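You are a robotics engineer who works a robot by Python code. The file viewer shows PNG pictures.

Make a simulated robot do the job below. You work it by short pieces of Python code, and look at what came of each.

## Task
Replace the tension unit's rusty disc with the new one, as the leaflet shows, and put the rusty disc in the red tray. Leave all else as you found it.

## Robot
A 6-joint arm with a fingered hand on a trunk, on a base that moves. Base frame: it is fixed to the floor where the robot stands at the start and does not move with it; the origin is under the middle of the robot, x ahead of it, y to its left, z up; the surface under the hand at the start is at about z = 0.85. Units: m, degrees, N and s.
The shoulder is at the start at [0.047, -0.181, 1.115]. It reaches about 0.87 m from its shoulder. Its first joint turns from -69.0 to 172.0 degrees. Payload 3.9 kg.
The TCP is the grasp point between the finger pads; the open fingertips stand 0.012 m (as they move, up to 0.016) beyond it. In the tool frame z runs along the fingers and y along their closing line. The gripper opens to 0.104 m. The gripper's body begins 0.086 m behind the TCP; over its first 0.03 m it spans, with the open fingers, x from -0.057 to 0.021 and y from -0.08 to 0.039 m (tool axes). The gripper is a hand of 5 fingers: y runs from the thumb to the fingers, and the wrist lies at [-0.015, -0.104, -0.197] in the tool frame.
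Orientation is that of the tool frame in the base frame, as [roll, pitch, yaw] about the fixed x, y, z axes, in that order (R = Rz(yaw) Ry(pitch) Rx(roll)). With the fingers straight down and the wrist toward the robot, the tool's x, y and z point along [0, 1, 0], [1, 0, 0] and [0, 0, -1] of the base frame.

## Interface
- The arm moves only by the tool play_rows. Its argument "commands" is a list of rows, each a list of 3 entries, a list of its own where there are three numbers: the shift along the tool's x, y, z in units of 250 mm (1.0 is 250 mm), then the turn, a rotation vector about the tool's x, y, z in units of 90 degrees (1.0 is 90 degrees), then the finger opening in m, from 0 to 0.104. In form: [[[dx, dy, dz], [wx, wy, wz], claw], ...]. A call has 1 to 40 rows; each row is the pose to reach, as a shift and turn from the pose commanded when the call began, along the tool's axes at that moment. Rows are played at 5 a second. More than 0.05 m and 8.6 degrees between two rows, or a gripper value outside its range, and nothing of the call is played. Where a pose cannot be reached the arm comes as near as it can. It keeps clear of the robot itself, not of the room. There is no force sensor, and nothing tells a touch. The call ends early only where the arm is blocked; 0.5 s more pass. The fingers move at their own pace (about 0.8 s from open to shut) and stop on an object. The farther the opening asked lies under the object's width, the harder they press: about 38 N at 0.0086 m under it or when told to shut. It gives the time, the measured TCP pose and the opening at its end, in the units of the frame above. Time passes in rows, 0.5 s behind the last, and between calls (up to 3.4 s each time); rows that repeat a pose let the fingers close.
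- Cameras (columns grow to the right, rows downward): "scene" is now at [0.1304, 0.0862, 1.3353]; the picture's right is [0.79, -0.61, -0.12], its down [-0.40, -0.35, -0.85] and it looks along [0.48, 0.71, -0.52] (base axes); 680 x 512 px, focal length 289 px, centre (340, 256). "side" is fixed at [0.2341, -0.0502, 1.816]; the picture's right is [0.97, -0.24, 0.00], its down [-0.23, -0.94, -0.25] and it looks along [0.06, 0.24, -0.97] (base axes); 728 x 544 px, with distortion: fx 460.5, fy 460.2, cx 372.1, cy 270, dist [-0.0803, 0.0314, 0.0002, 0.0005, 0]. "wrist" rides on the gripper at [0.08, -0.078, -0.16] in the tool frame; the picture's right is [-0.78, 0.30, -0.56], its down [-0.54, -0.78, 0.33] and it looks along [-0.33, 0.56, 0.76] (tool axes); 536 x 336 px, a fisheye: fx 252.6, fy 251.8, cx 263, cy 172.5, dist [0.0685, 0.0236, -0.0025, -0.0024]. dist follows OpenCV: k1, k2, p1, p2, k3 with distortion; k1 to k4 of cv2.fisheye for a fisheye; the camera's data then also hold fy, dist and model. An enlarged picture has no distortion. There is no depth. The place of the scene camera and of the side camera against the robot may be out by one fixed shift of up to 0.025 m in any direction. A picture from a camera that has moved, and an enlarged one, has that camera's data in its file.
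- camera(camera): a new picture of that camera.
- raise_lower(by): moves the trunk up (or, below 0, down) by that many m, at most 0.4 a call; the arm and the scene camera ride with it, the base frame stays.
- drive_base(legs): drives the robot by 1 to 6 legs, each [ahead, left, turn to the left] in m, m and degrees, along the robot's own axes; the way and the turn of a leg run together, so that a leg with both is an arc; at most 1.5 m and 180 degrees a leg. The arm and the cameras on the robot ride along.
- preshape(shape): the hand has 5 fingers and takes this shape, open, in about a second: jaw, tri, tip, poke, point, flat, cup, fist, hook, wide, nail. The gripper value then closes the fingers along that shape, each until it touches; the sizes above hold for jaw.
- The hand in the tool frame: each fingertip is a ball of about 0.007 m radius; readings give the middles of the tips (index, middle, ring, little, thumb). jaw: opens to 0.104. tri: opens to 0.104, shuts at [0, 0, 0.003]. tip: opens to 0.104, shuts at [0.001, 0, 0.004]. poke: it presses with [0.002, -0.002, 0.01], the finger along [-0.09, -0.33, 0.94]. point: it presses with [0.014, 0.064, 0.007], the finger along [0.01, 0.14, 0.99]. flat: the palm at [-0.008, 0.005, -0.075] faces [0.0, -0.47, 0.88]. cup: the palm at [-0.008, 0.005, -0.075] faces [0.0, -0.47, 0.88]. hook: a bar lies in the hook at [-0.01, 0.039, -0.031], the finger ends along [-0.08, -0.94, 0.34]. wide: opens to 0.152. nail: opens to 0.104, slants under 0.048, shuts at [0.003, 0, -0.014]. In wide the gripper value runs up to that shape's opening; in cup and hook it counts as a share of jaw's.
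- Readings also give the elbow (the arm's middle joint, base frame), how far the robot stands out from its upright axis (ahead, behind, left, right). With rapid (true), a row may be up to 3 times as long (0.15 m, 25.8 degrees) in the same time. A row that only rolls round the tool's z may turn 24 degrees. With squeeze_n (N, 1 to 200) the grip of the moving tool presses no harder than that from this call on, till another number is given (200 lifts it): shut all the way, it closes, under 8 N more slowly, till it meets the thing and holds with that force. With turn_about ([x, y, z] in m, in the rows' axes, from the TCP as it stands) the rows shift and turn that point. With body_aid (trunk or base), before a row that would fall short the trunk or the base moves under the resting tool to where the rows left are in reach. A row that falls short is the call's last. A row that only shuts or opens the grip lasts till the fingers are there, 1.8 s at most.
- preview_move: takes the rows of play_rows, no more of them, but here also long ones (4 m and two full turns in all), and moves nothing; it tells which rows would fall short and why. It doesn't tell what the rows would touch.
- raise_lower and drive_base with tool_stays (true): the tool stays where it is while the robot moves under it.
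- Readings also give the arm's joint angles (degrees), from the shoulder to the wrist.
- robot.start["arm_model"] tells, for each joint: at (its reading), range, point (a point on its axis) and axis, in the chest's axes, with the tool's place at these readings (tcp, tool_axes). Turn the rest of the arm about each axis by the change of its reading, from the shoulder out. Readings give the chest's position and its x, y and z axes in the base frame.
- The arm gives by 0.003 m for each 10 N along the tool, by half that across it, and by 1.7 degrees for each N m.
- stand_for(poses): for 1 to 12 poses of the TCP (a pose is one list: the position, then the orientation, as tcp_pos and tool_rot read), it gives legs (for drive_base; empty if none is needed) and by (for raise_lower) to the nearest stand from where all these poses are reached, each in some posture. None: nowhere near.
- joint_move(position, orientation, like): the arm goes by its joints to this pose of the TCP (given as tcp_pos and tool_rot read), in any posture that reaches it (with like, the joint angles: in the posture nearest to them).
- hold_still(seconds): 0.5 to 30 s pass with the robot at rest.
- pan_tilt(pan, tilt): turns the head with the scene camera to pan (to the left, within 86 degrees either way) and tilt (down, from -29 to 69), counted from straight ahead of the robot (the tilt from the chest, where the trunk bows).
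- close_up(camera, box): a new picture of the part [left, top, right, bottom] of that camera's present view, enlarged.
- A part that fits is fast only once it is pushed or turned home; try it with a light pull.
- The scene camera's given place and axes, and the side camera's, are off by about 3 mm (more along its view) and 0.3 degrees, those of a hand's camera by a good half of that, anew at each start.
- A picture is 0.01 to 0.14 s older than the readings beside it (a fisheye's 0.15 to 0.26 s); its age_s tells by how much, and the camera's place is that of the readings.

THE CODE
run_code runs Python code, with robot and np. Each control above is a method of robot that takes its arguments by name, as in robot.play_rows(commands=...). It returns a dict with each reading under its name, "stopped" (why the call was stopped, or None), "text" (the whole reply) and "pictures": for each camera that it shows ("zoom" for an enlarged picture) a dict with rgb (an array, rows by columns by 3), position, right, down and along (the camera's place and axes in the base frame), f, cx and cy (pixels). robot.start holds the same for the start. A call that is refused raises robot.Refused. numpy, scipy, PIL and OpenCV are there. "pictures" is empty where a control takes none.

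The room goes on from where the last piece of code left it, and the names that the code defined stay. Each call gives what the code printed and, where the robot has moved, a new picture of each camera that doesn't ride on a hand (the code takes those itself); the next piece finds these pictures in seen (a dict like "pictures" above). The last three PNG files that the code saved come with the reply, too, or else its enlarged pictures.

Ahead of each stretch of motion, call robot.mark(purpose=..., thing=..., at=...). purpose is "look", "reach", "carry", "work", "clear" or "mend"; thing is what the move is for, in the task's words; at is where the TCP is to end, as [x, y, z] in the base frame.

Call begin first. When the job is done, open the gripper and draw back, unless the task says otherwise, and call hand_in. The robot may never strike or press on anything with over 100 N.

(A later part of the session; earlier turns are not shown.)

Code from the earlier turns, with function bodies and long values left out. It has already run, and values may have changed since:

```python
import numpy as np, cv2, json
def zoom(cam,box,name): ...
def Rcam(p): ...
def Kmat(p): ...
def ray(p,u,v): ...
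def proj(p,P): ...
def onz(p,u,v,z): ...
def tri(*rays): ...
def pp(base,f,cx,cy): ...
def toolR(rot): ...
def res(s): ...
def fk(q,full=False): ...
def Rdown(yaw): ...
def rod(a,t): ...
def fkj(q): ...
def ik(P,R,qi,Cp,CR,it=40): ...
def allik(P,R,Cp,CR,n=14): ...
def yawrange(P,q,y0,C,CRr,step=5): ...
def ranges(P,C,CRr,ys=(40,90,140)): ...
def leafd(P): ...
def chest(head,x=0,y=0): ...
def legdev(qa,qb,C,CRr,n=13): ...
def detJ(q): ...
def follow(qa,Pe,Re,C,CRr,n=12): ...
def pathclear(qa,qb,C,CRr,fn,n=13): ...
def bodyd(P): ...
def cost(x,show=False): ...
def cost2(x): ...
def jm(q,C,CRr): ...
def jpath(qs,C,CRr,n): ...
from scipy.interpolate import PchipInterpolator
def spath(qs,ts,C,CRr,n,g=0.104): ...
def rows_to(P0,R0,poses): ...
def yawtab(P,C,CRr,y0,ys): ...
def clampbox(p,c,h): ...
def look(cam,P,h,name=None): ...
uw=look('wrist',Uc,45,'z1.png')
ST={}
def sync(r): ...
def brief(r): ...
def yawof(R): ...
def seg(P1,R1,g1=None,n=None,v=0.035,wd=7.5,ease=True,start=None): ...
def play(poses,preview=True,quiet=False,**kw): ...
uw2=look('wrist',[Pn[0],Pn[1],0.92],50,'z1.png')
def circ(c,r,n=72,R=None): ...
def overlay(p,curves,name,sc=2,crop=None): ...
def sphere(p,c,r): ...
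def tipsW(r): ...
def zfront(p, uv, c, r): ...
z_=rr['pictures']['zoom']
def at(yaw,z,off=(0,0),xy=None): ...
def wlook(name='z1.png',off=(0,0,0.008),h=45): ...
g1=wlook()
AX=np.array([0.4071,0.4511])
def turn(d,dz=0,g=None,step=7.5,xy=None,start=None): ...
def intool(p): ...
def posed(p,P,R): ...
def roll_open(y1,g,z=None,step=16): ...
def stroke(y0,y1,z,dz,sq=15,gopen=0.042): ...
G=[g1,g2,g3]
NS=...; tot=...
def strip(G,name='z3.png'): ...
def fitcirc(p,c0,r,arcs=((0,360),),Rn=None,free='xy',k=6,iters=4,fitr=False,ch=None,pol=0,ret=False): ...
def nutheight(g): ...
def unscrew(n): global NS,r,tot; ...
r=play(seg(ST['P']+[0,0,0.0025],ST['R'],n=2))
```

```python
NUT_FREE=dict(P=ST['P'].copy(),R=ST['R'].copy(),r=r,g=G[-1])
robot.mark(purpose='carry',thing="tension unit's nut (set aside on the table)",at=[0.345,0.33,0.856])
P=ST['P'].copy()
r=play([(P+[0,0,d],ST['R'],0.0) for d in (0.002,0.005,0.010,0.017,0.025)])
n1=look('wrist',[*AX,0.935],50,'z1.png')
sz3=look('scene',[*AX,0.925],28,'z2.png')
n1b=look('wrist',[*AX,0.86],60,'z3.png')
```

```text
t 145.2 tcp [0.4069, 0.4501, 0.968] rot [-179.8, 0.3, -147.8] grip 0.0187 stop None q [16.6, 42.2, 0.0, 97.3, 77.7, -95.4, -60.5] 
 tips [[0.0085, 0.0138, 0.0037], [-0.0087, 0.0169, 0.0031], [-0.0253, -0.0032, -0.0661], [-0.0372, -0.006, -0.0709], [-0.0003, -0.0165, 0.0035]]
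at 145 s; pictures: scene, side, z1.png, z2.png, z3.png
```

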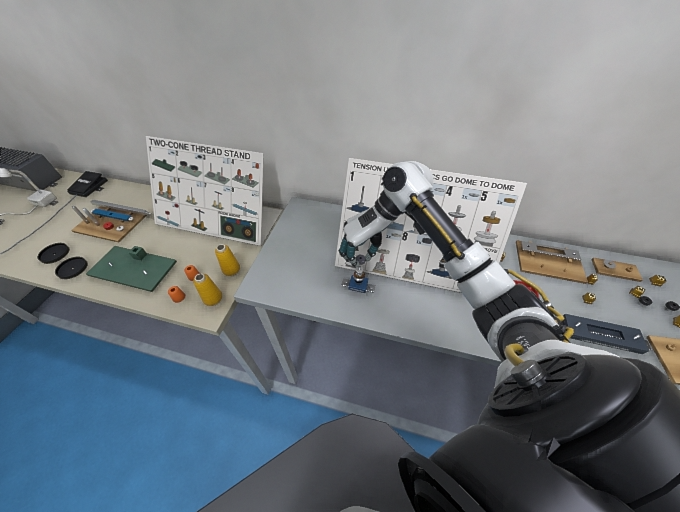

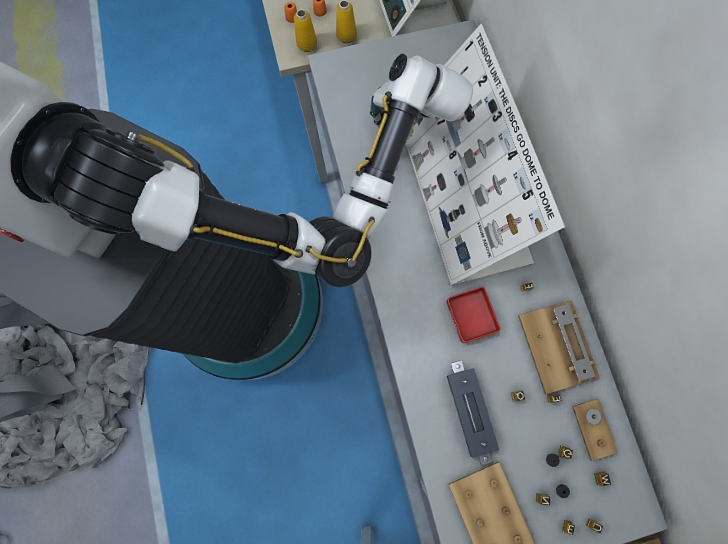

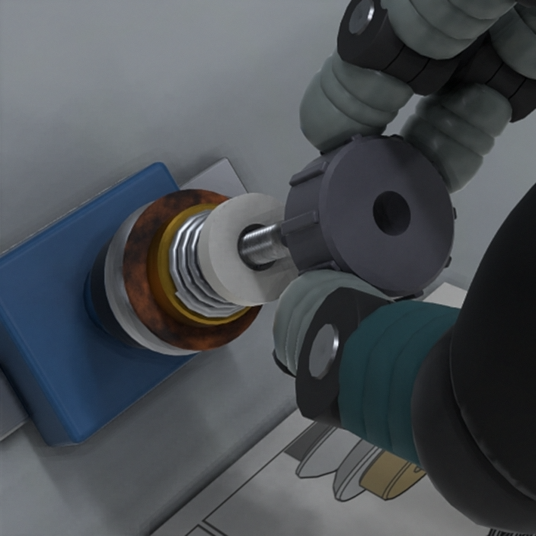

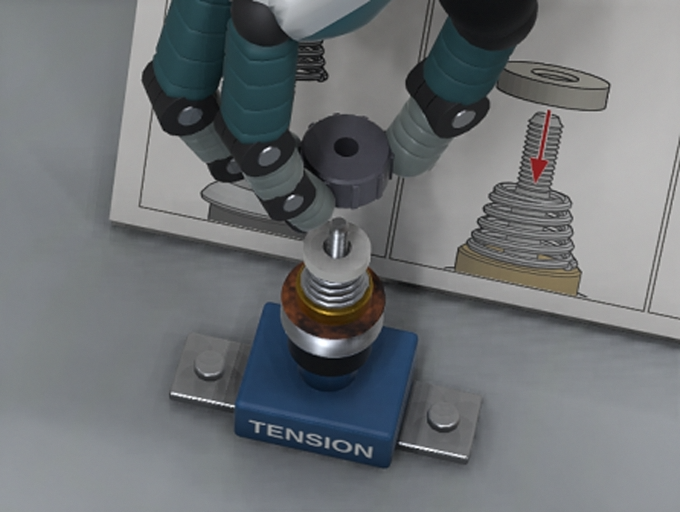

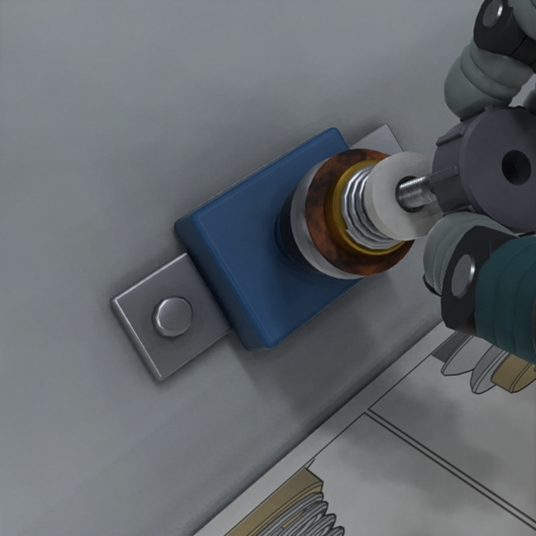

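```python
print('bolt',tri(ray(uw,316,384),ray(n1b,174,316)))
print('c1',tri(ray(uw,298,440),ray(n1b,112,302)),'c2',tri(ray(uw,362,383),ray(n1b,160,379)),'c3',tri(ray(uw,118,183),ray(n1b,388,125)))
t=posed(n1,ST['P'],ST['R']);x,y=AX
c,rad,e=fitcirc(t,[x,y,0.9019],0.015,arcs=((130,300),),k=10,ch=(-1,0,1.3),pol=1);print('rust',c,rad,e)
cw,rw_,e=fitcirc(t,[c[0],c[1],0.925],0.010,arcs=((130,380),),k=8,fitr=True);print('white',cw,rw_,e)
overlay(t,[circ(c,0.015),circ(cw,rw_),circ(cw-[0,0,0.003],rw_),circ(cw,0.00375),circ(c+[0,0,0.005],0.011),circ(c+[0,0,0.001],0.011)],'z1.png',sc=3,crop=(90,150,340,380))
ti=intool(n1)
print(fitcirc(ti,[-0.001,0.001,-0.003],0.0033,k=8,ch=(1,1,1),pol=1))
sd=look('side',[*AX,0.92],20,'z2.png')
l1=look('scene',[0.50,0.43,0.93],30,'z3.png')
```

```text
bolt (array([0.4062, 0.4154, 0.858 ]), [0.0, 0.0])
c1 (array([0.3951, 0.4055, 0.8534]), [0.0, 0.0]) c2 (array([0.4177, 0.4059, 0.8556]), [0.0, 0.0]) c3 (array([0.3929, 0.4959, 0.8582]), [0.0006, 0.0006])
rust [0.4071 0.4534 0.9019] 0.015 0.6621071351393366
white [0.407  0.4526 0.925 ] 0.01009518185551465 0.5019621969362964
(array([-0.0021,  0.0003, -0.003 ]), 0.0033, 0.5174615664515458)
at 145 s; pictures: z1.png, z2.png, z3.png
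```

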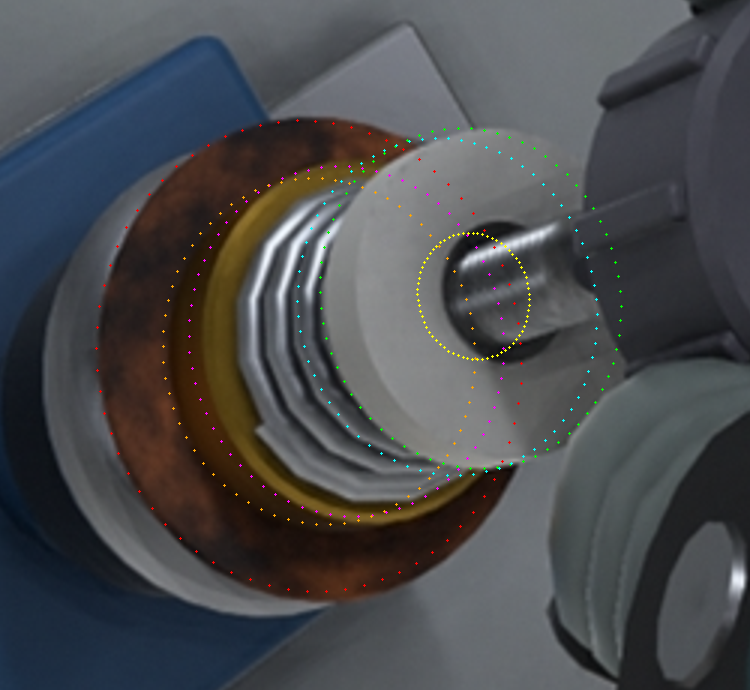

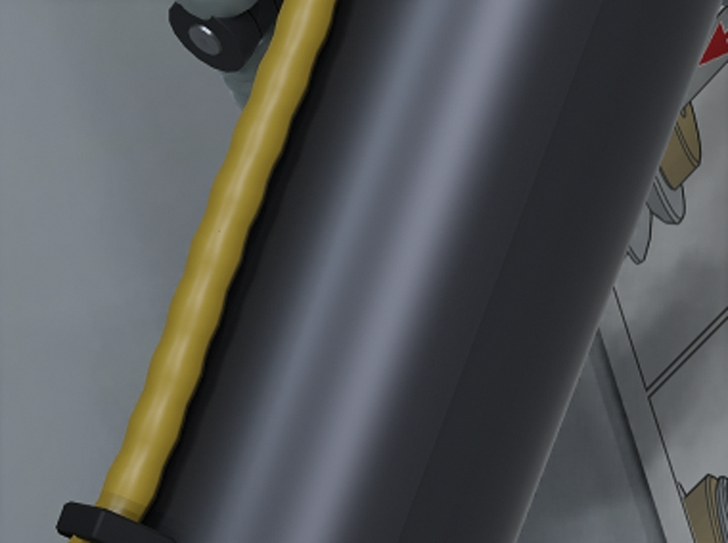

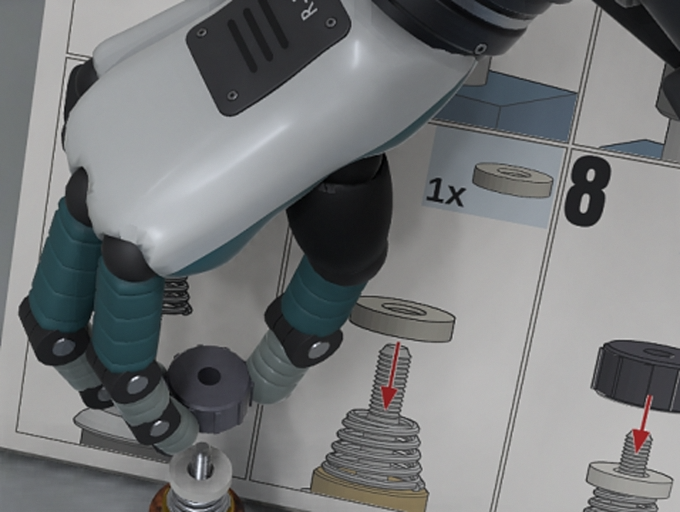

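```python
def path(wps,g=None,v=0.03,wd=7.0,end_slow=True):
    # smooth path through waypoints [(P,yaw)], from the commanded pose
    y0=yawof(ST['R'])%360
    Ps=np.array([ST['P']]+[np.array(w[0],float) for w in wps]);Ys=np.array([y0]+[w[1] for w in wps],float)
    gs=np.array([ST['g']]+[(w[2] if len(w)>2 else ST['g']) for w in wps],float)
    d=np.maximum(np.linalg.norm(np.diff(Ps,axis=0),axis=1)/v,np.abs(np.diff(Ys))/wd);d=np.maximum(d,1.5)
    ts=np.r_[0,np.cumsum(d)]
    f=PchipInterpolator(ts,np.c_[Ps,Ys,gs]);n=int(np.ceil(ts[-1]*1.3))+1
    while True:
        u=np.linspace(0,1,n+1)[1:];u=0.45*u+0.55*(3*u*u-2*u**3)
        X=f(u*ts[-1]);X0=np.vstack([np.r_[Ps[0],Ys[0],gs[0]],X])
        if np.linalg.norm(np.diff(X0[:,:3],axis=0),axis=1).max()<0.045 and np.abs(np.diff(X0[:,3])).max()<8.2: break
        n+=1
    return [(x[:3],Rdown(x[3]),x[4]) for x in X]
PN=np.array([0.355,0.345])
ST['g']=0.0
r=play(path([([0.392,0.42,0.968],204),([PN[0],PN[1]+0.003,0.90],190),([*PN,0.8660],190)]))
p1=wlook();sz3=look('scene',[*PN,0.86],28,'z2.png')
```

```text
t 148.5 tcp [0.3548, 0.3461, 0.8668] rot [-179.9, 0.0, -169.6] grip 0.0187 stop None q [-25.0, 63.9, 0.0, 109.8, 84.6, -46.3, -47.8] 
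 tips [[0.0097, 0.0128, 0.0039], [-0.0074, 0.016, 0.0035], [-0.0253, -0.0032, -0.0661], [-0.0372, -0.006, -0.0709], [-0.0003, -0.0165, 0.0035]]
at 149 s; pictures: scene, side, z1.png, z2.png
```

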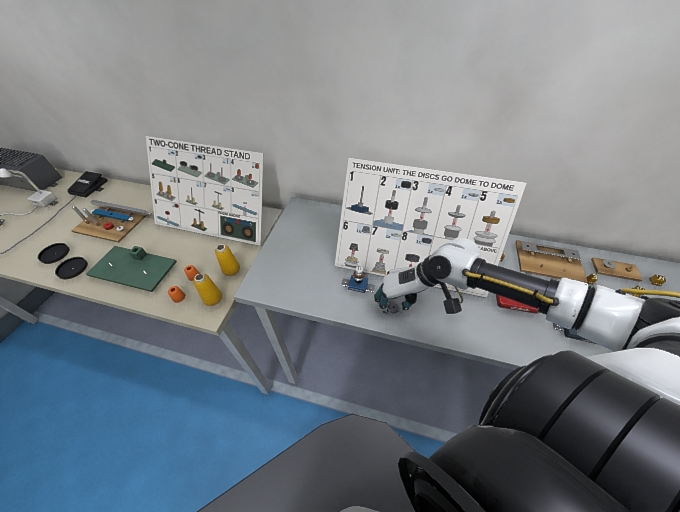

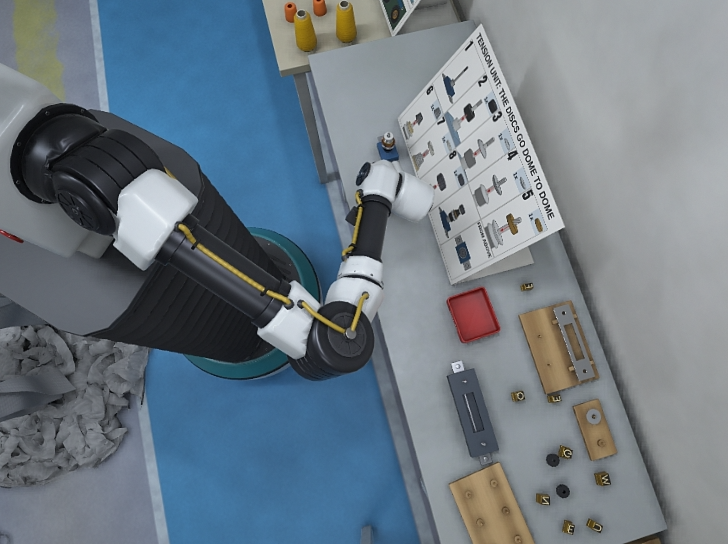

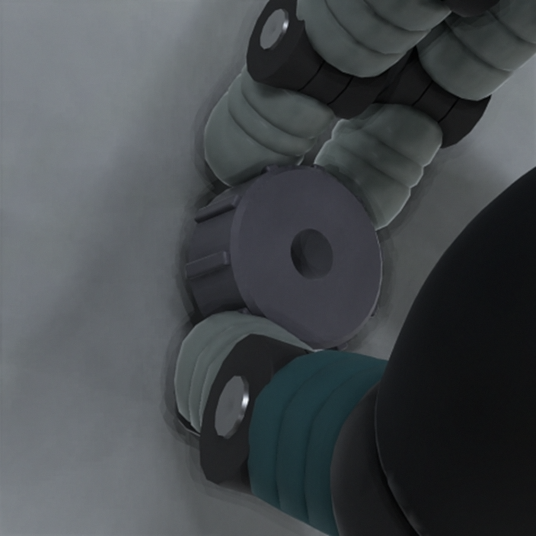

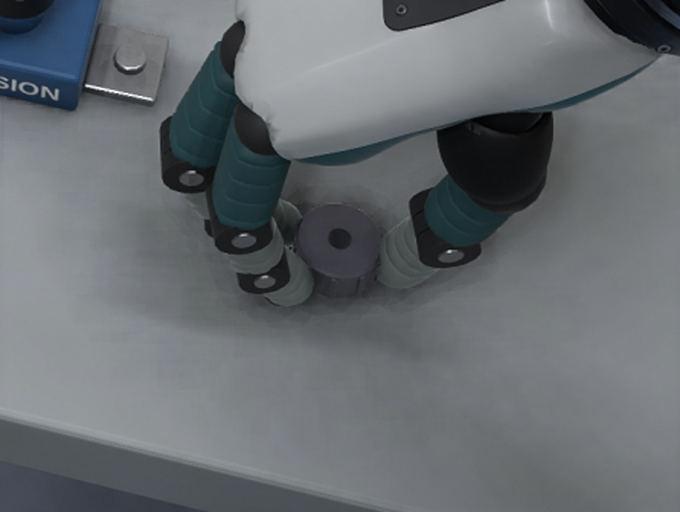

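```python
r=play(seg([*PN,0.8598],Rdown(190),n=3));print(r['elbow'])
p2=wlook();sz3=look('scene',[*PN,0.86],28,'z2.png')
for g in (n1,p1,p2): print(fitcirc(intool(g),[0.0,0.0,-0.0058],0.0033,k=10,ch=(1,1,1),pol=1))
```

```text
t 149.5 tcp [0.3543, 0.3465, 0.8624] rot [-179.9, 0.0, -170.2] grip 0.0184 stop None q [-24.0, 62.1, 0.0, 109.1, 83.5, -47.4, -47.9] 
 tips [[0.0097, 0.0128, 0.0039], [-0.0074, 0.016, 0.0035], [-0.0253, -0.0032, -0.0661], [-0.0372, -0.006, -0.0709], [-0.0003, -0.0165, 0.0035]]
[0.1971, 0.0259, 1.1819]
(array([-0.0007, -0.0011, -0.0058]), 0.0033, 0.2518410758782363)
(array([-0.001 , -0.001 , -0.0058]), 0.0033, 0.24776692984170834)
(array([-0.0009, -0.0013, -0.0058]), 0.0033, 0.24202680139566118)
at 149 s; pictures: scene, side, z1.png, z2.png
```

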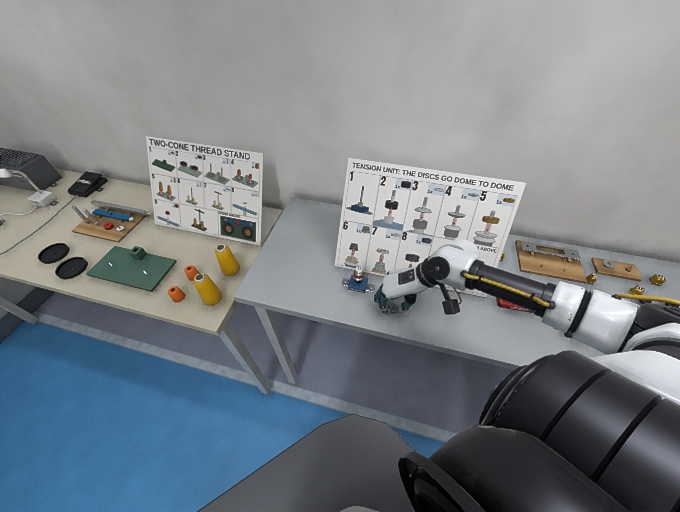

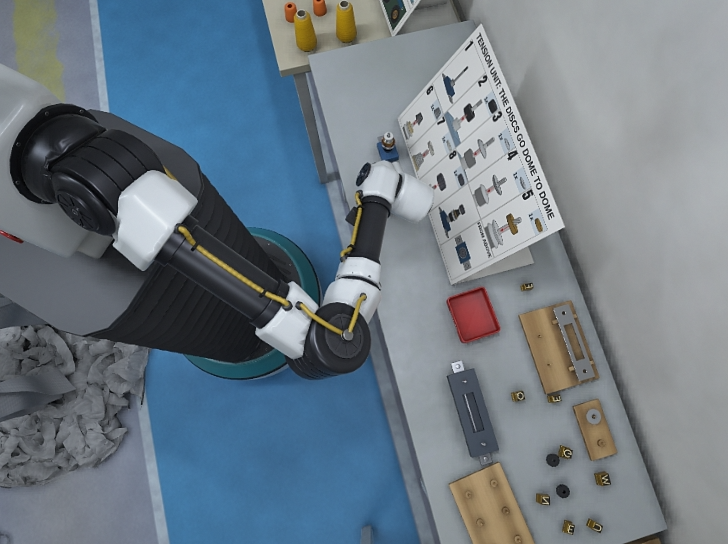

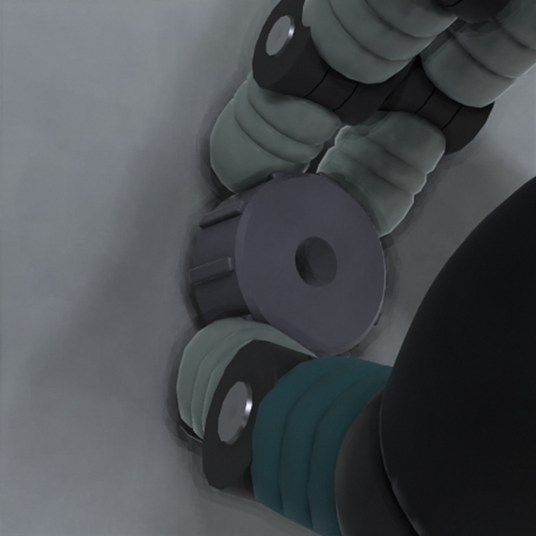

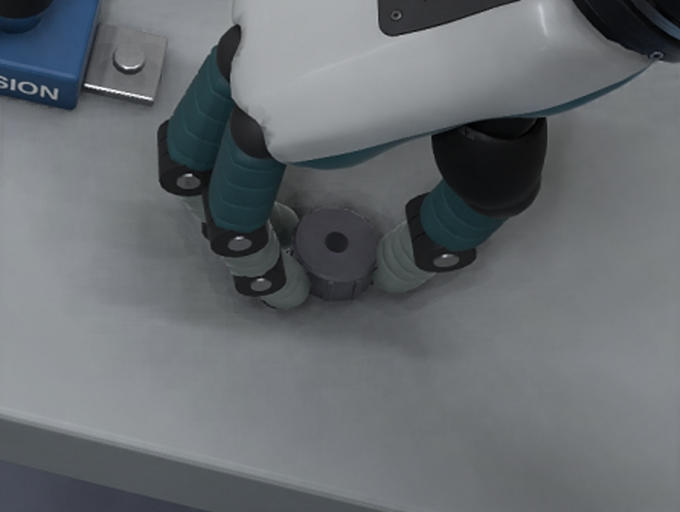

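```python
a1=look('scene',[*AX,0.905],24,'z1.png');b1=look('side',[*AX,0.91],22,'z2.png')
for p in (a1,b1): print(proj(p,[*AX,0.9395]),proj(p,[0.4062,0.4154,0.858]),p['f'])
```

```text
[352.0568 170.7435] [469.8279 397.4607] 3081.7
[372.9378 189.2548] [400.3852 584.4338] 5573.7
at 149 s; pictures: z1.png, z2.png
```

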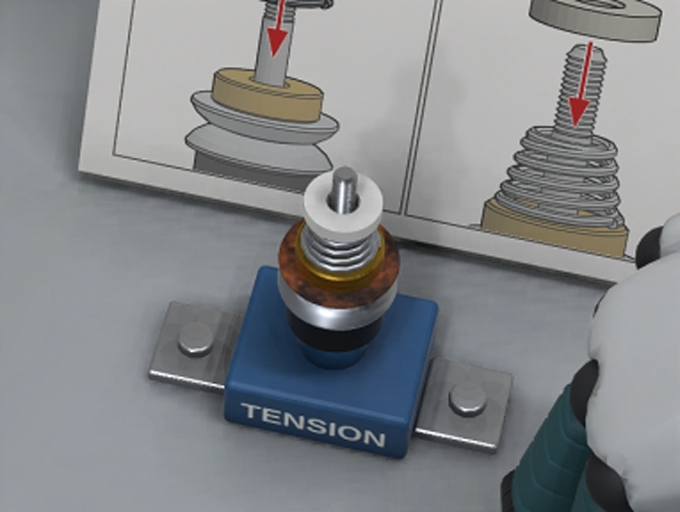

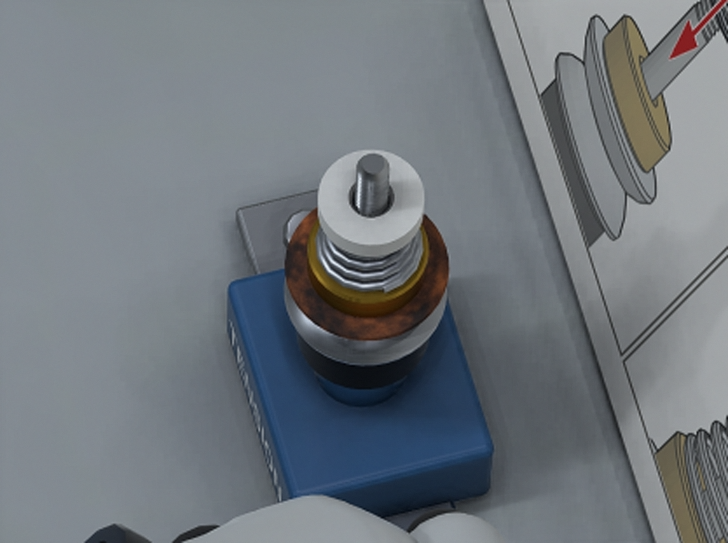

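```python
PT=np.array([*AX,0.9400])
def align(p,P,uv):
    q=dict(p);d=np.array(uv)-proj(p,P);q['cx']=q['cx']+d[0];q['cy']=q['cy']+d[1];return q
a1a=align(a1,PT,(346,175.5));b1a=align(b1,PT,(372.5,165))
print('white top',tri(ray(a1a,343,201),ray(b1a,371.5,197)))
x,y=AX
cur=[circ([x,y,0.9290],0.010),circ([x,y,0.9260],0.010),circ([x,y,0.9290],0.004),circ([x,y,0.9095],0.011),circ([x,y,0.9045],0.015),circ([x,y,0.8965],0.015),circ([x,y,0.9105],0.0095)]
overlay(a1a,cur,'z1.png',sc=4,crop=(250,150,440,380));overlay(b1a,cur,'z2.png',sc=4,crop=(260,130,480,410))
print('tab',onz(a1a,500,448,0.855),onz(a1a,151,376,0.855),'bolts',onz(a1a,467,396,0.858),onz(a1a,195,335,0.858))
```

```text
white top (array([0.4074, 0.4513, 0.9292]), [0.0002, 0.0002])
tab [0.3974 0.4038 0.855 ] [0.3941 0.4958 0.855 ] bolts [0.4087 0.4151 0.858 ] [0.4078 0.4877 0.858 ]
at 149 s; pictures: z1.png, z2.png
```

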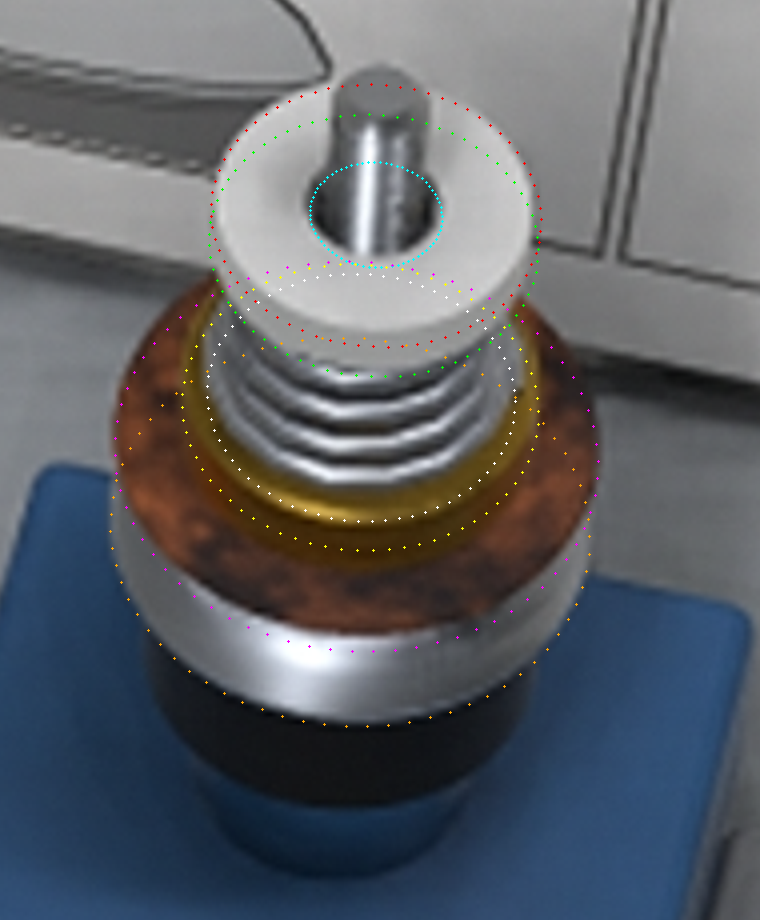

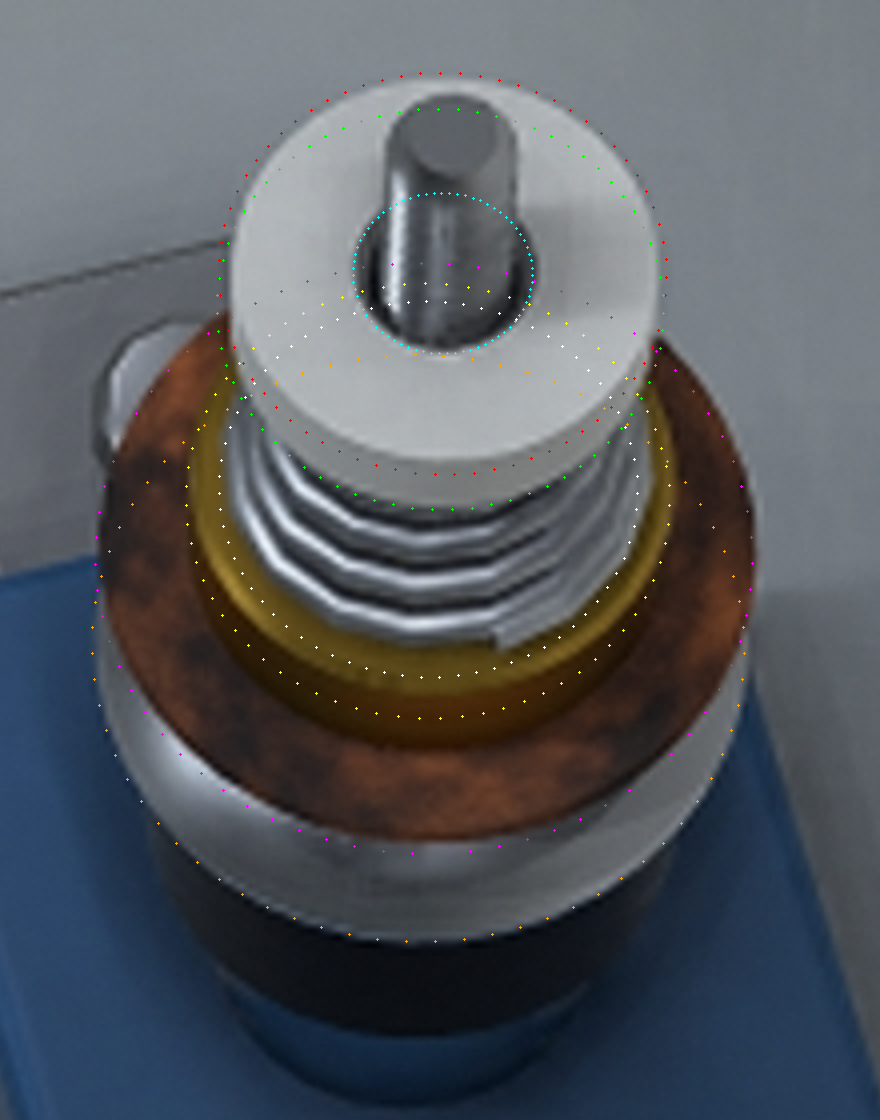

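```python
robot.mark(purpose='clear',thing="tension unit's nut",at=[*PN.tolist(),0.89])
P=np.array([*PN,0.8632]);R=Rdown(190)
r=play([(P,R,0.0),(P,R,0.036)],quiet=True)
robot.mark(purpose='reach',thing='white washer',at=[*AX.tolist(),0.932])
P1,_=at(190,0.955,(0,0.0003))
r=play(path([([PN[0],PN[1]+0.002,0.90],190,0.036),([0.385,0.405,0.962],190,0.036),(P1+[0,0,0.003],190,0.036),(P1-[0,0,0.005],190,0.036)]))
v1=look('wrist',[*AX,0.93],45,'z1.png');a2=look('scene',[*AX,0.93],24,'z2.png');a3=look('scene',[*PN,0.86],24,'z3.png')
t=posed(v1,ST['P'],ST['R']);print(proj(t,[*AX,0.9393]))
```

```text
t 154.3 tcp [0.4064, 0.4526, 0.9496] rot [179.9, 0.0, -169.9] grip 0.0371 stop None q [7.0, 44.6, 0.0, 104.7, 70.6, -78.6, -40.0] 
 tips [[0.0086, 0.0251, 0.0046], [-0.0081, 0.0257, 0.0041], [-0.0251, -0.0073, -0.0551], [-0.0366, -0.0078, -0.0618], [-0.0005, -0.026, 0.0038]]
[291.2843 228.002 ]
at 154 s; pictures: scene, side, z1.png, z2.png, z3.png
```

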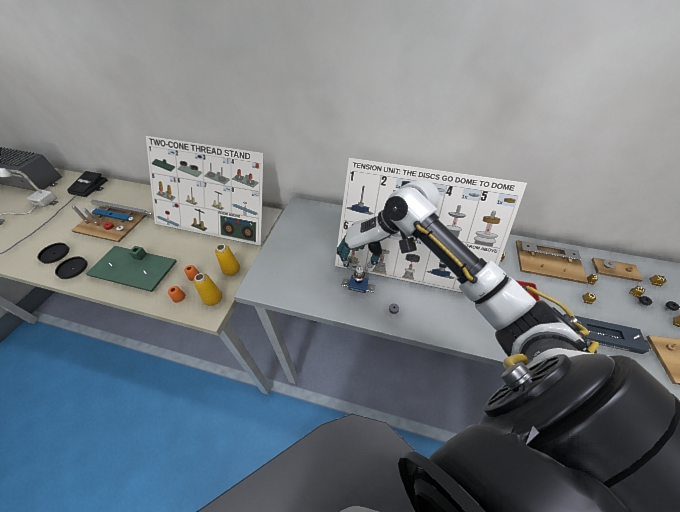

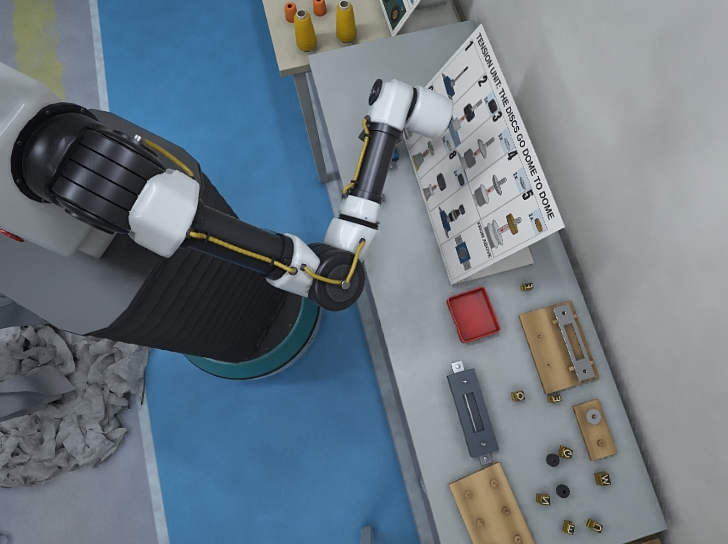

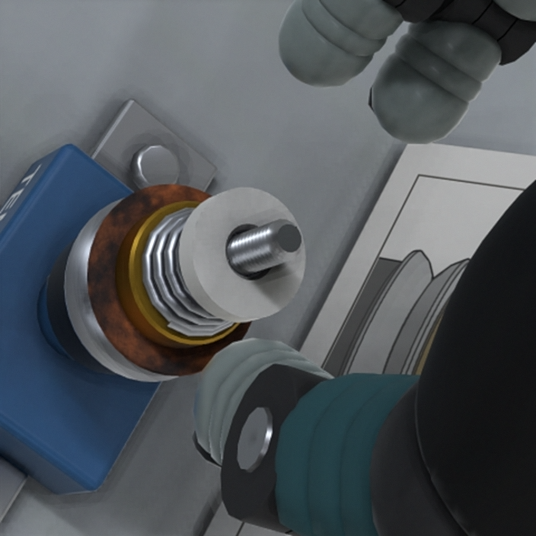

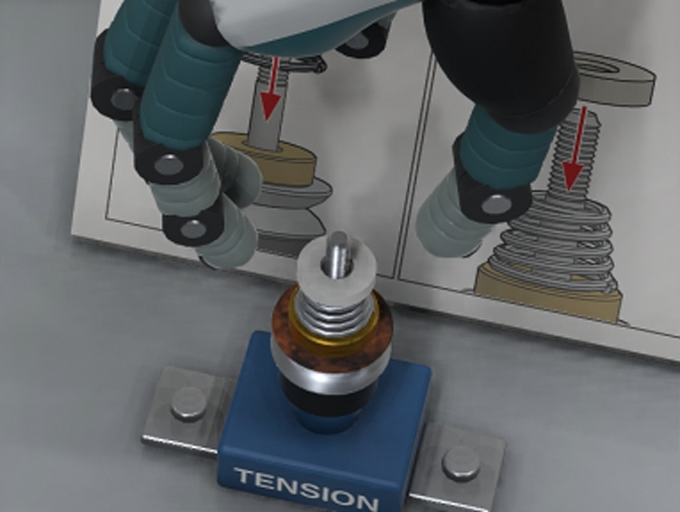

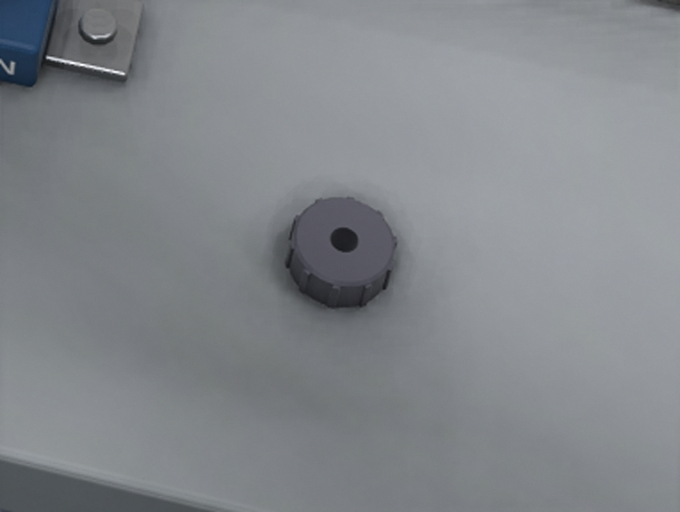

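```python
ti=intool(v1)
cp,_,e=fitcirc(ti,onz(ti,289,237,0.0105),0.0021,k=4);print('post top',cp,e)
c1,r1,e=fitcirc(ti,onz(ti,249,252,0.0207),0.0097,arcs=((100,340),),k=4,fitr=True);print('white',c1,r1,e)
c2,r2,e=fitcirc(ti,[*cp[:2],0.0445],0.015,arcs=((-40,80),),k=8,ch=(-1,0,1.3),pol=1);print('rust',c2,e)
overlay(ti,[circ(cp,0.0021),circ(c1,r1),circ(c1,0.0041),circ(c2,0.015)],'z1.png',sc=3,crop=(50,160,330,400))
def shift_to(c,want,z,g=None):
    # commanded pose that brings tool-frame point c (xy) to 'want', at TCP height z
    P=ST['P']+ST['R']@np.array([c[0]-want[0],c[1]-want[1],0]);P[2]=z;return P
P=shift_to(cp,(0,0.0003),0.9322);print(P)
```

```text
post top [ 0.0001 -0.0013  0.0105] 0.9926723513795522
white [ 0.0003 -0.0017  0.0207] 0.009515239055378336 0.25397922676792317
rust [ 0.0004 -0.0016  0.0445] 0.23804921298221143
[0.4073 0.4492 0.9322]
at 154 s; pictures: z1.png
```

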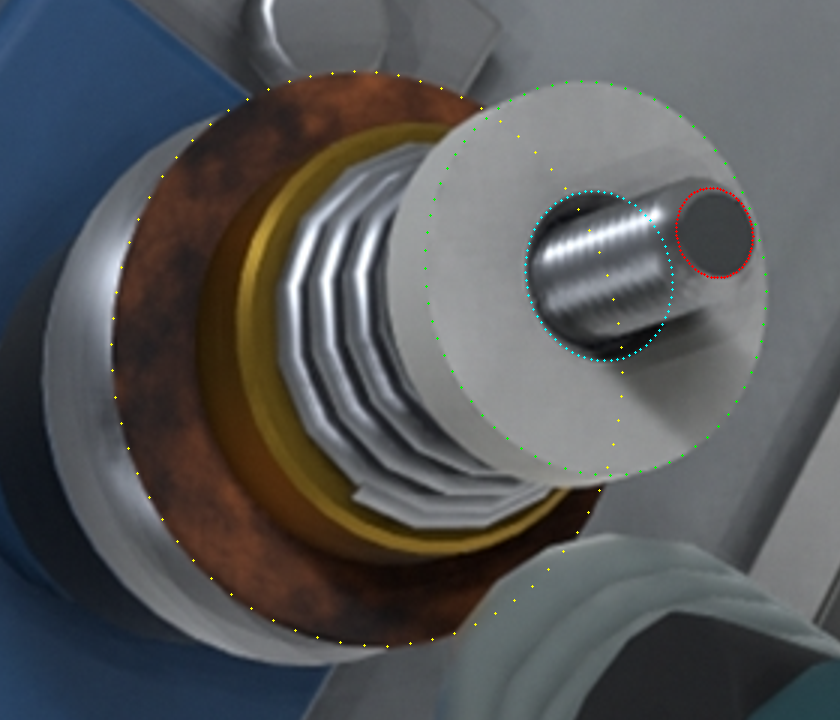

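```python
P=np.array([0.4073,0.4496,0.9322]);R=Rdown(190)
r=play(seg(P,R,0.032,n=3)+[(P,R,0.032),(P,R,0.0)],squeeze_n=5)
v2=wlook();a2=look('scene',[*AX,0.93],24,'z2.png')
ti=intool(v2)
print(fitcirc(ti,[0,0,0.003],0.0095,arcs=((100,330),),k=10),fitcirc(ti,[0,0,-0.0071],0.0021,k=8))
```

```text
t 156.6 tcp [0.4082, 0.451, 0.9309] rot [179.9, 0.0, -169.9] grip 0.013 stop None q [6.5, 43.0, 0.0, 102.7, 69.4, -77.9, -42.2] 
 tips [[0.009, 0.0139, 0.0037], [-0.009, 0.0132, 0.0047], [-0.0245, -0.0068, -0.0561], [-0.0362, -0.008, -0.0618], [0.0008, -0.014, 0.003]]
(array([ 0.0002, -0.0001,  0.003 ]), 0.0095, 1.7868423792282293) (array([ 0.0002,  0.0005, -0.0071]), 0.0021, 0.8760972981820622)
at 157 s; pictures: scene, side, z1.png, z2.png
```

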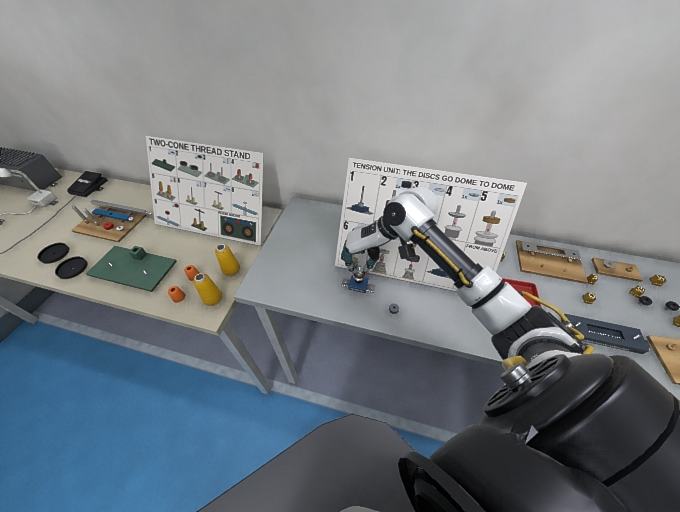

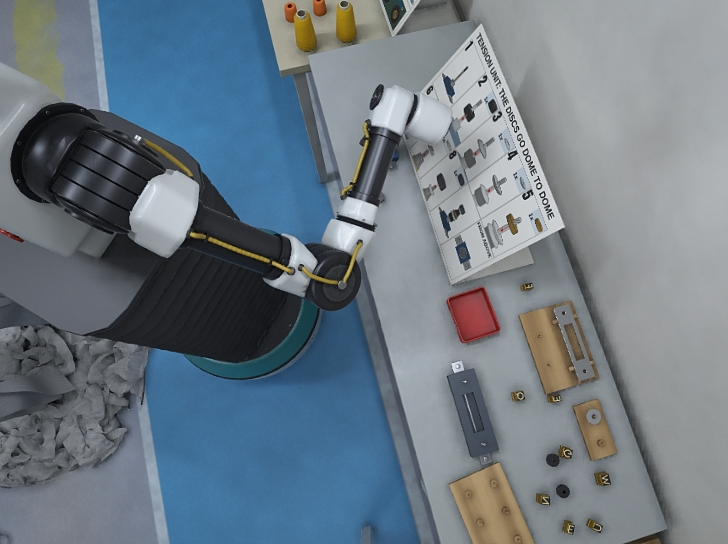

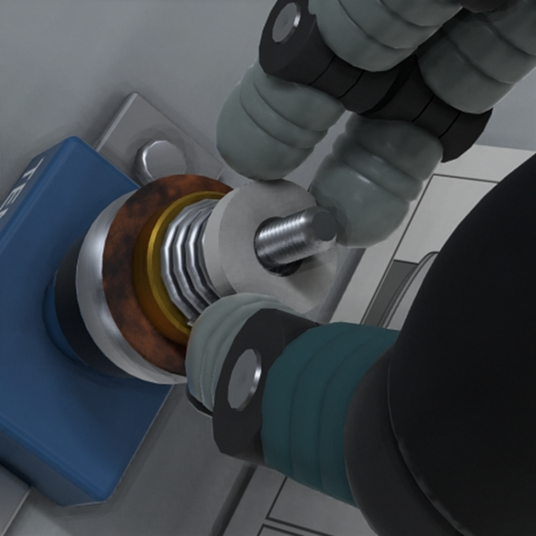

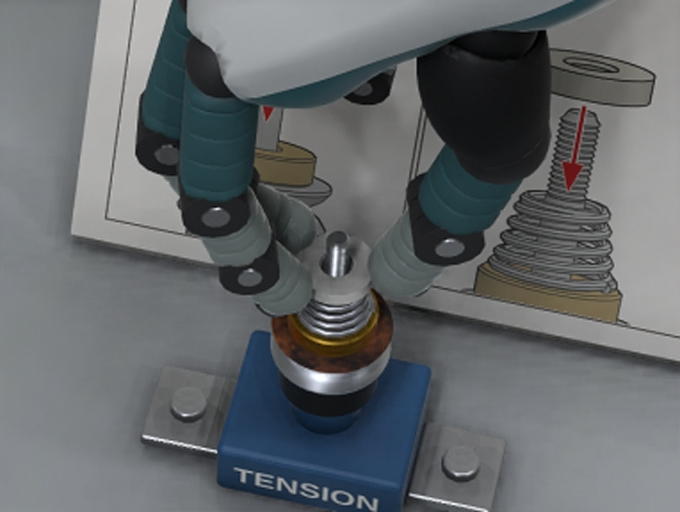

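```python
WHITE_ON=dict(P=ST['P'].copy(),r=r,g=v2)
robot.mark(purpose='carry',thing='white washer (set aside on the nut)',at=[*PN.tolist(),0.873])
P=ST['P'].copy()
r=play([(P+[0,0,d],R,0.0) for d in (0.003,0.008,0.015,0.023,0.03)])
v3=wlook('z1.png')
assert r['grip_width']>0.009
r=play(path([([0.388,0.41,0.963],190),([PN[0],PN[1]+0.002,0.915],190),([PN[0],PN[1]-0.001,0.890],190)]))
v4=wlook('z3.png',off=(0,0,0.015));a2=look('scene',[*PN,0.875],24,'z2.png')
```

```text
t 158.1 tcp [0.4078, 0.4507, 0.9621] rot [-180.0, 0.1, -169.9] grip 0.0 stop None q [7.2, 46.5, 0.0, 106.1, 72.1, -78.8, -38.4] 
 tips [[0.0093, 0.005, 0.0047], [-0.0095, 0.0057, 0.0037], [-0.0245, -0.0068, -0.0561], [-0.0365, -0.0091, -0.0621], [-0.0001, -0.0072, 0.0028]]
Traceback (most recent call last):
  File "code53", line 7, in <module>
    assert r['grip_width']>0.009
           ^^^^^^^^^^^^^^^^^^^^^
AssertionError
at 158 s; pictures: scene, side, z1.png
```

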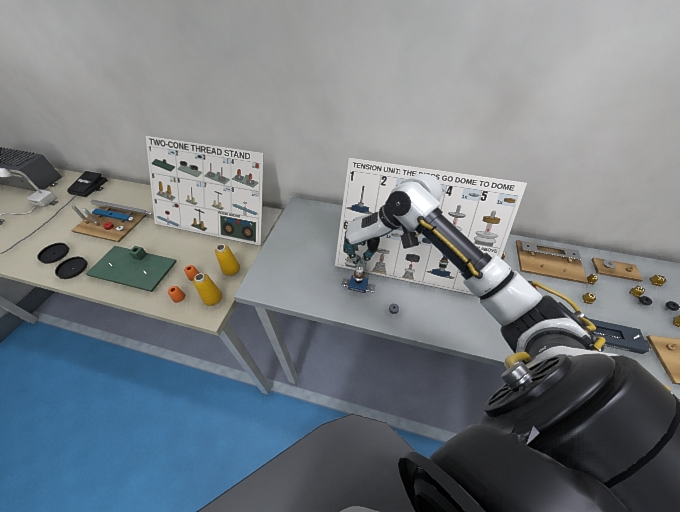

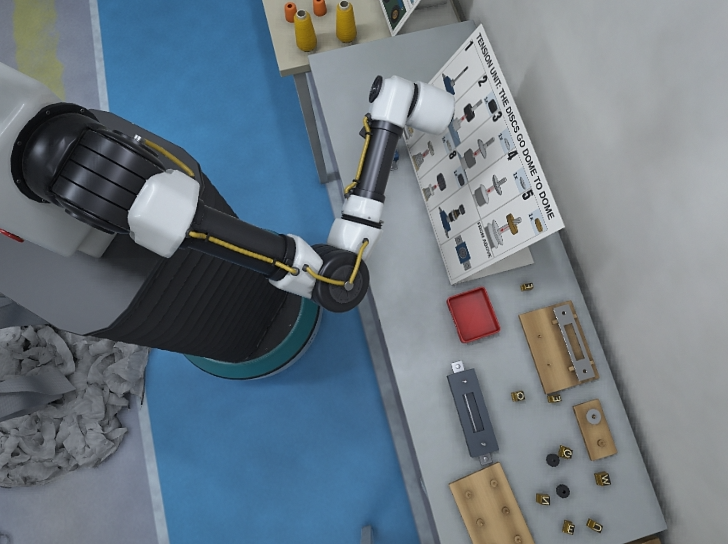

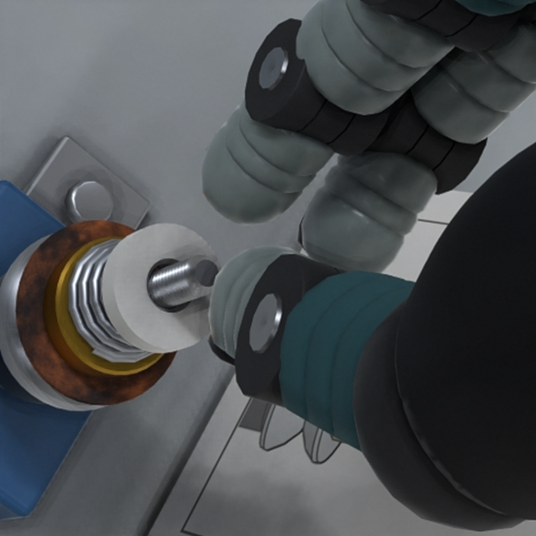

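```python
ti=intool(v2);Tt=np.array(WHITE_ON['r']['fingertips'])
cp=onz(ti,322,223,-0.0078);print('post',cp)
ch,_,e=fitcirc(ti,onz(ti,278,246,0.0024),0.0041,arcs=((-60,200),),k=4);print('hole',ch,e)
overlay(ti,[circ(cp,0.0021),circ(ch,0.0095),circ(ch,0.0041),circ(ch+[0,0,0.0037],0.0095),sphere(ti,Tt[0],0.007),sphere(ti,Tt[1],0.007),sphere(ti,Tt[4],0.007)],'z1.png',sc=3,crop=(140,80,440,430))
rr=WHITE_ON['r'];Pw=np.array([0.4075,0.451,0.9315]);Rw=Rdown(190)
PTw=Pw+Rw@cp
aa=align(a2,PTw,(339,239));T=Tt@Rw.T+Pw
overlay(aa,[circ(PTw,0.0021),circ(Pw+Rw@ch,0.0095),circ(Pw+Rw@ch,0.0041),circ(Pw+Rw@(ch+[0,0,0.0037]),0.0095),sphere(aa,T[0],0.007),sphere(aa,T[1],0.007),sphere(aa,T[4],0.007)],'z2.png',sc=4,crop=(210,170,480,380))
```

```text
post [ 0.0011  0.0002 -0.0078]
hole [ 0.0009 -0.0009  0.0024] 0.4863790730572332
at 158 s; pictures: z1.png, z2.png
```

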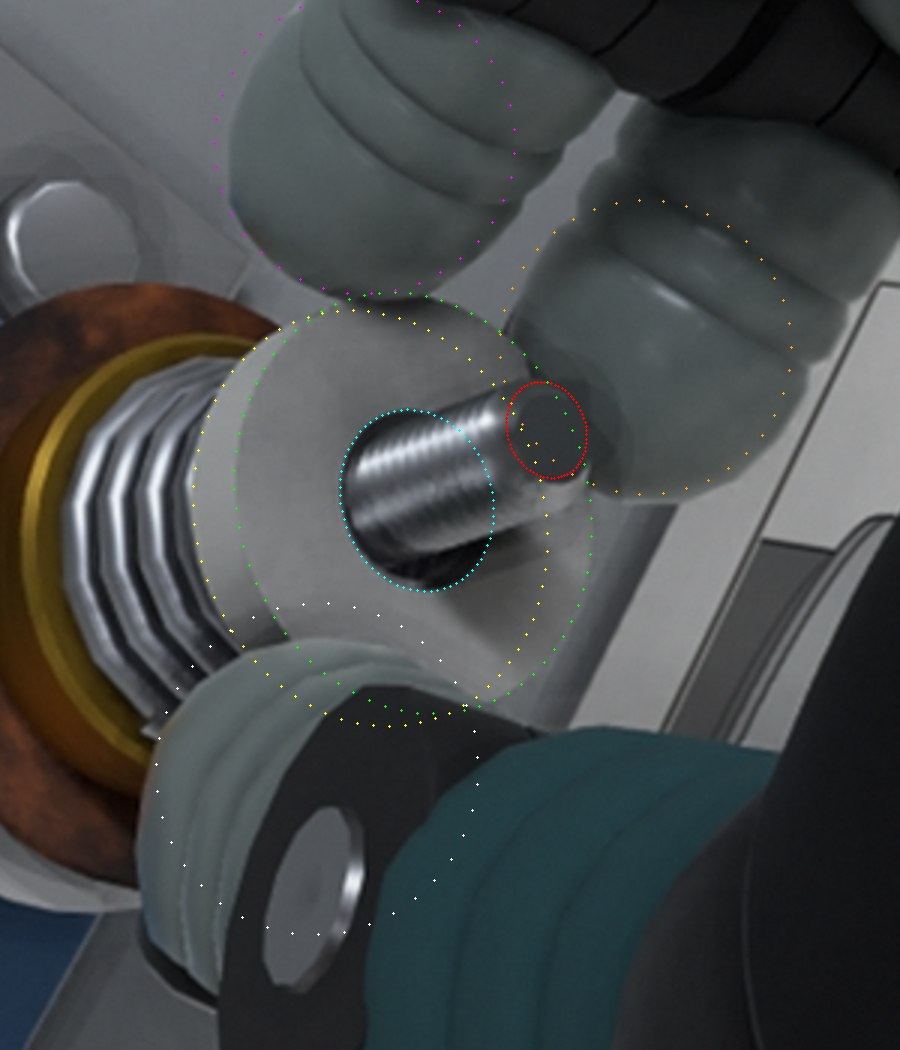

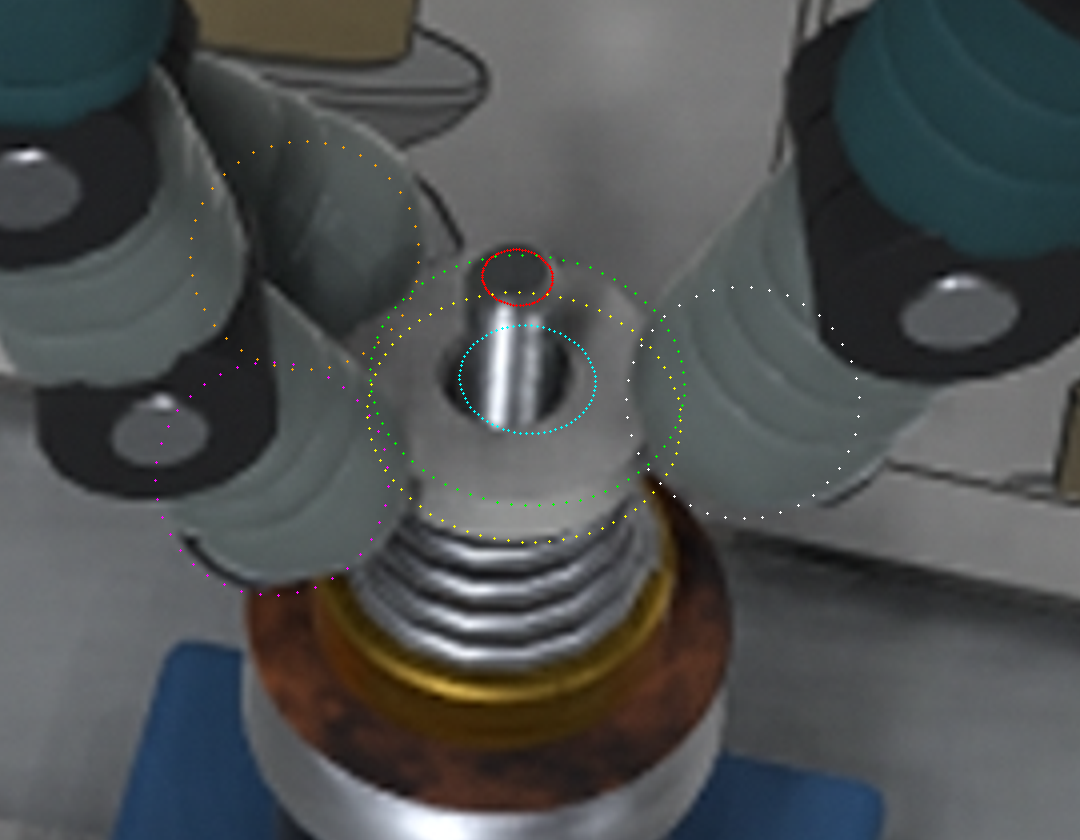

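```python
views=[('uw',uw,118),('uw2',uw2,45),('z_',z_,45),('g1',g1,45)]+[('G%d'%i,g,212) for i,g in enumerate(G[1:])]+[('n1',n1,212),('v1',v1,190),('v2',v2,190),('v3',v3,190)]
out=[]
for nm,p,yw in views:
    if nm=='z_': continue
    b=yw+44;best=None
    for dx in(-0.002,0,0.002):
        for dy in (-0.002,0,0.002):
            c,_,e=fitcirc(p,[AX[0]+dx,AX[1]+dy,0.9035],0.015,arcs=((b-75,b+60),),k=6,ch=(-1,0,1.3),pol=1)
            if best is None or e<best[1]: best=(c,e)
    out.append((nm,yw,best[0],ray(p,*proj(p,best[0]))));print(nm,best[0],round(best[1],2))
wts={45:0.5,118:0.5,212:1/13,190:1/4}
A=np.zeros((3,3));b_=np.zeros(3)
for nm,yw,c,(o,d) in out:
    M=(np.eye(3)-np.outer(d,d))*wts[yw];A+=M;b_+=M@o
print(np.linalg.solve(A,b_))
```

```text
uw [0.406  0.4509 0.9035] 0.23
uw2 [0.4067 0.4515 0.9035] 0.01
g1 [0.4084 0.4519 0.9035] 0.0
G0 [0.4057 0.4493 0.9035] 0.2
G1 [0.4061 0.4506 0.9035] 0.25
G2 [0.4048 0.4509 0.9035] 0.22
G3 [0.4051 0.4508 0.9035] 0.22
G4 [0.4059 0.4505 0.9035] 0.2
G5 [0.4063 0.4508 0.9035] 0.19
G6 [0.4046 0.4505 0.9035] 0.23
G7 [0.4064 0.451  0.9035] 0.22
G8 [0.4061 0.4516 0.9035] 0.24
G9 [0.4061 0.4509 0.9035] 0.23
G10 [0.405  0.4506 0.9035] 0.01
G11 [0.4071 0.4512 0.9035] 0.22
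n1 [0.4056 0.4523 0.9035] 0.26
v1 [0.405  0.4504 0.9035] 0.15
v2 [0.4061 0.4514 0.9035] 0.16
v3 [0.4064 0.4502 0.9035] 0.22
[0.4065 0.4512 0.9024]
at 158 s; pictures: none, as the robot has not moved
```

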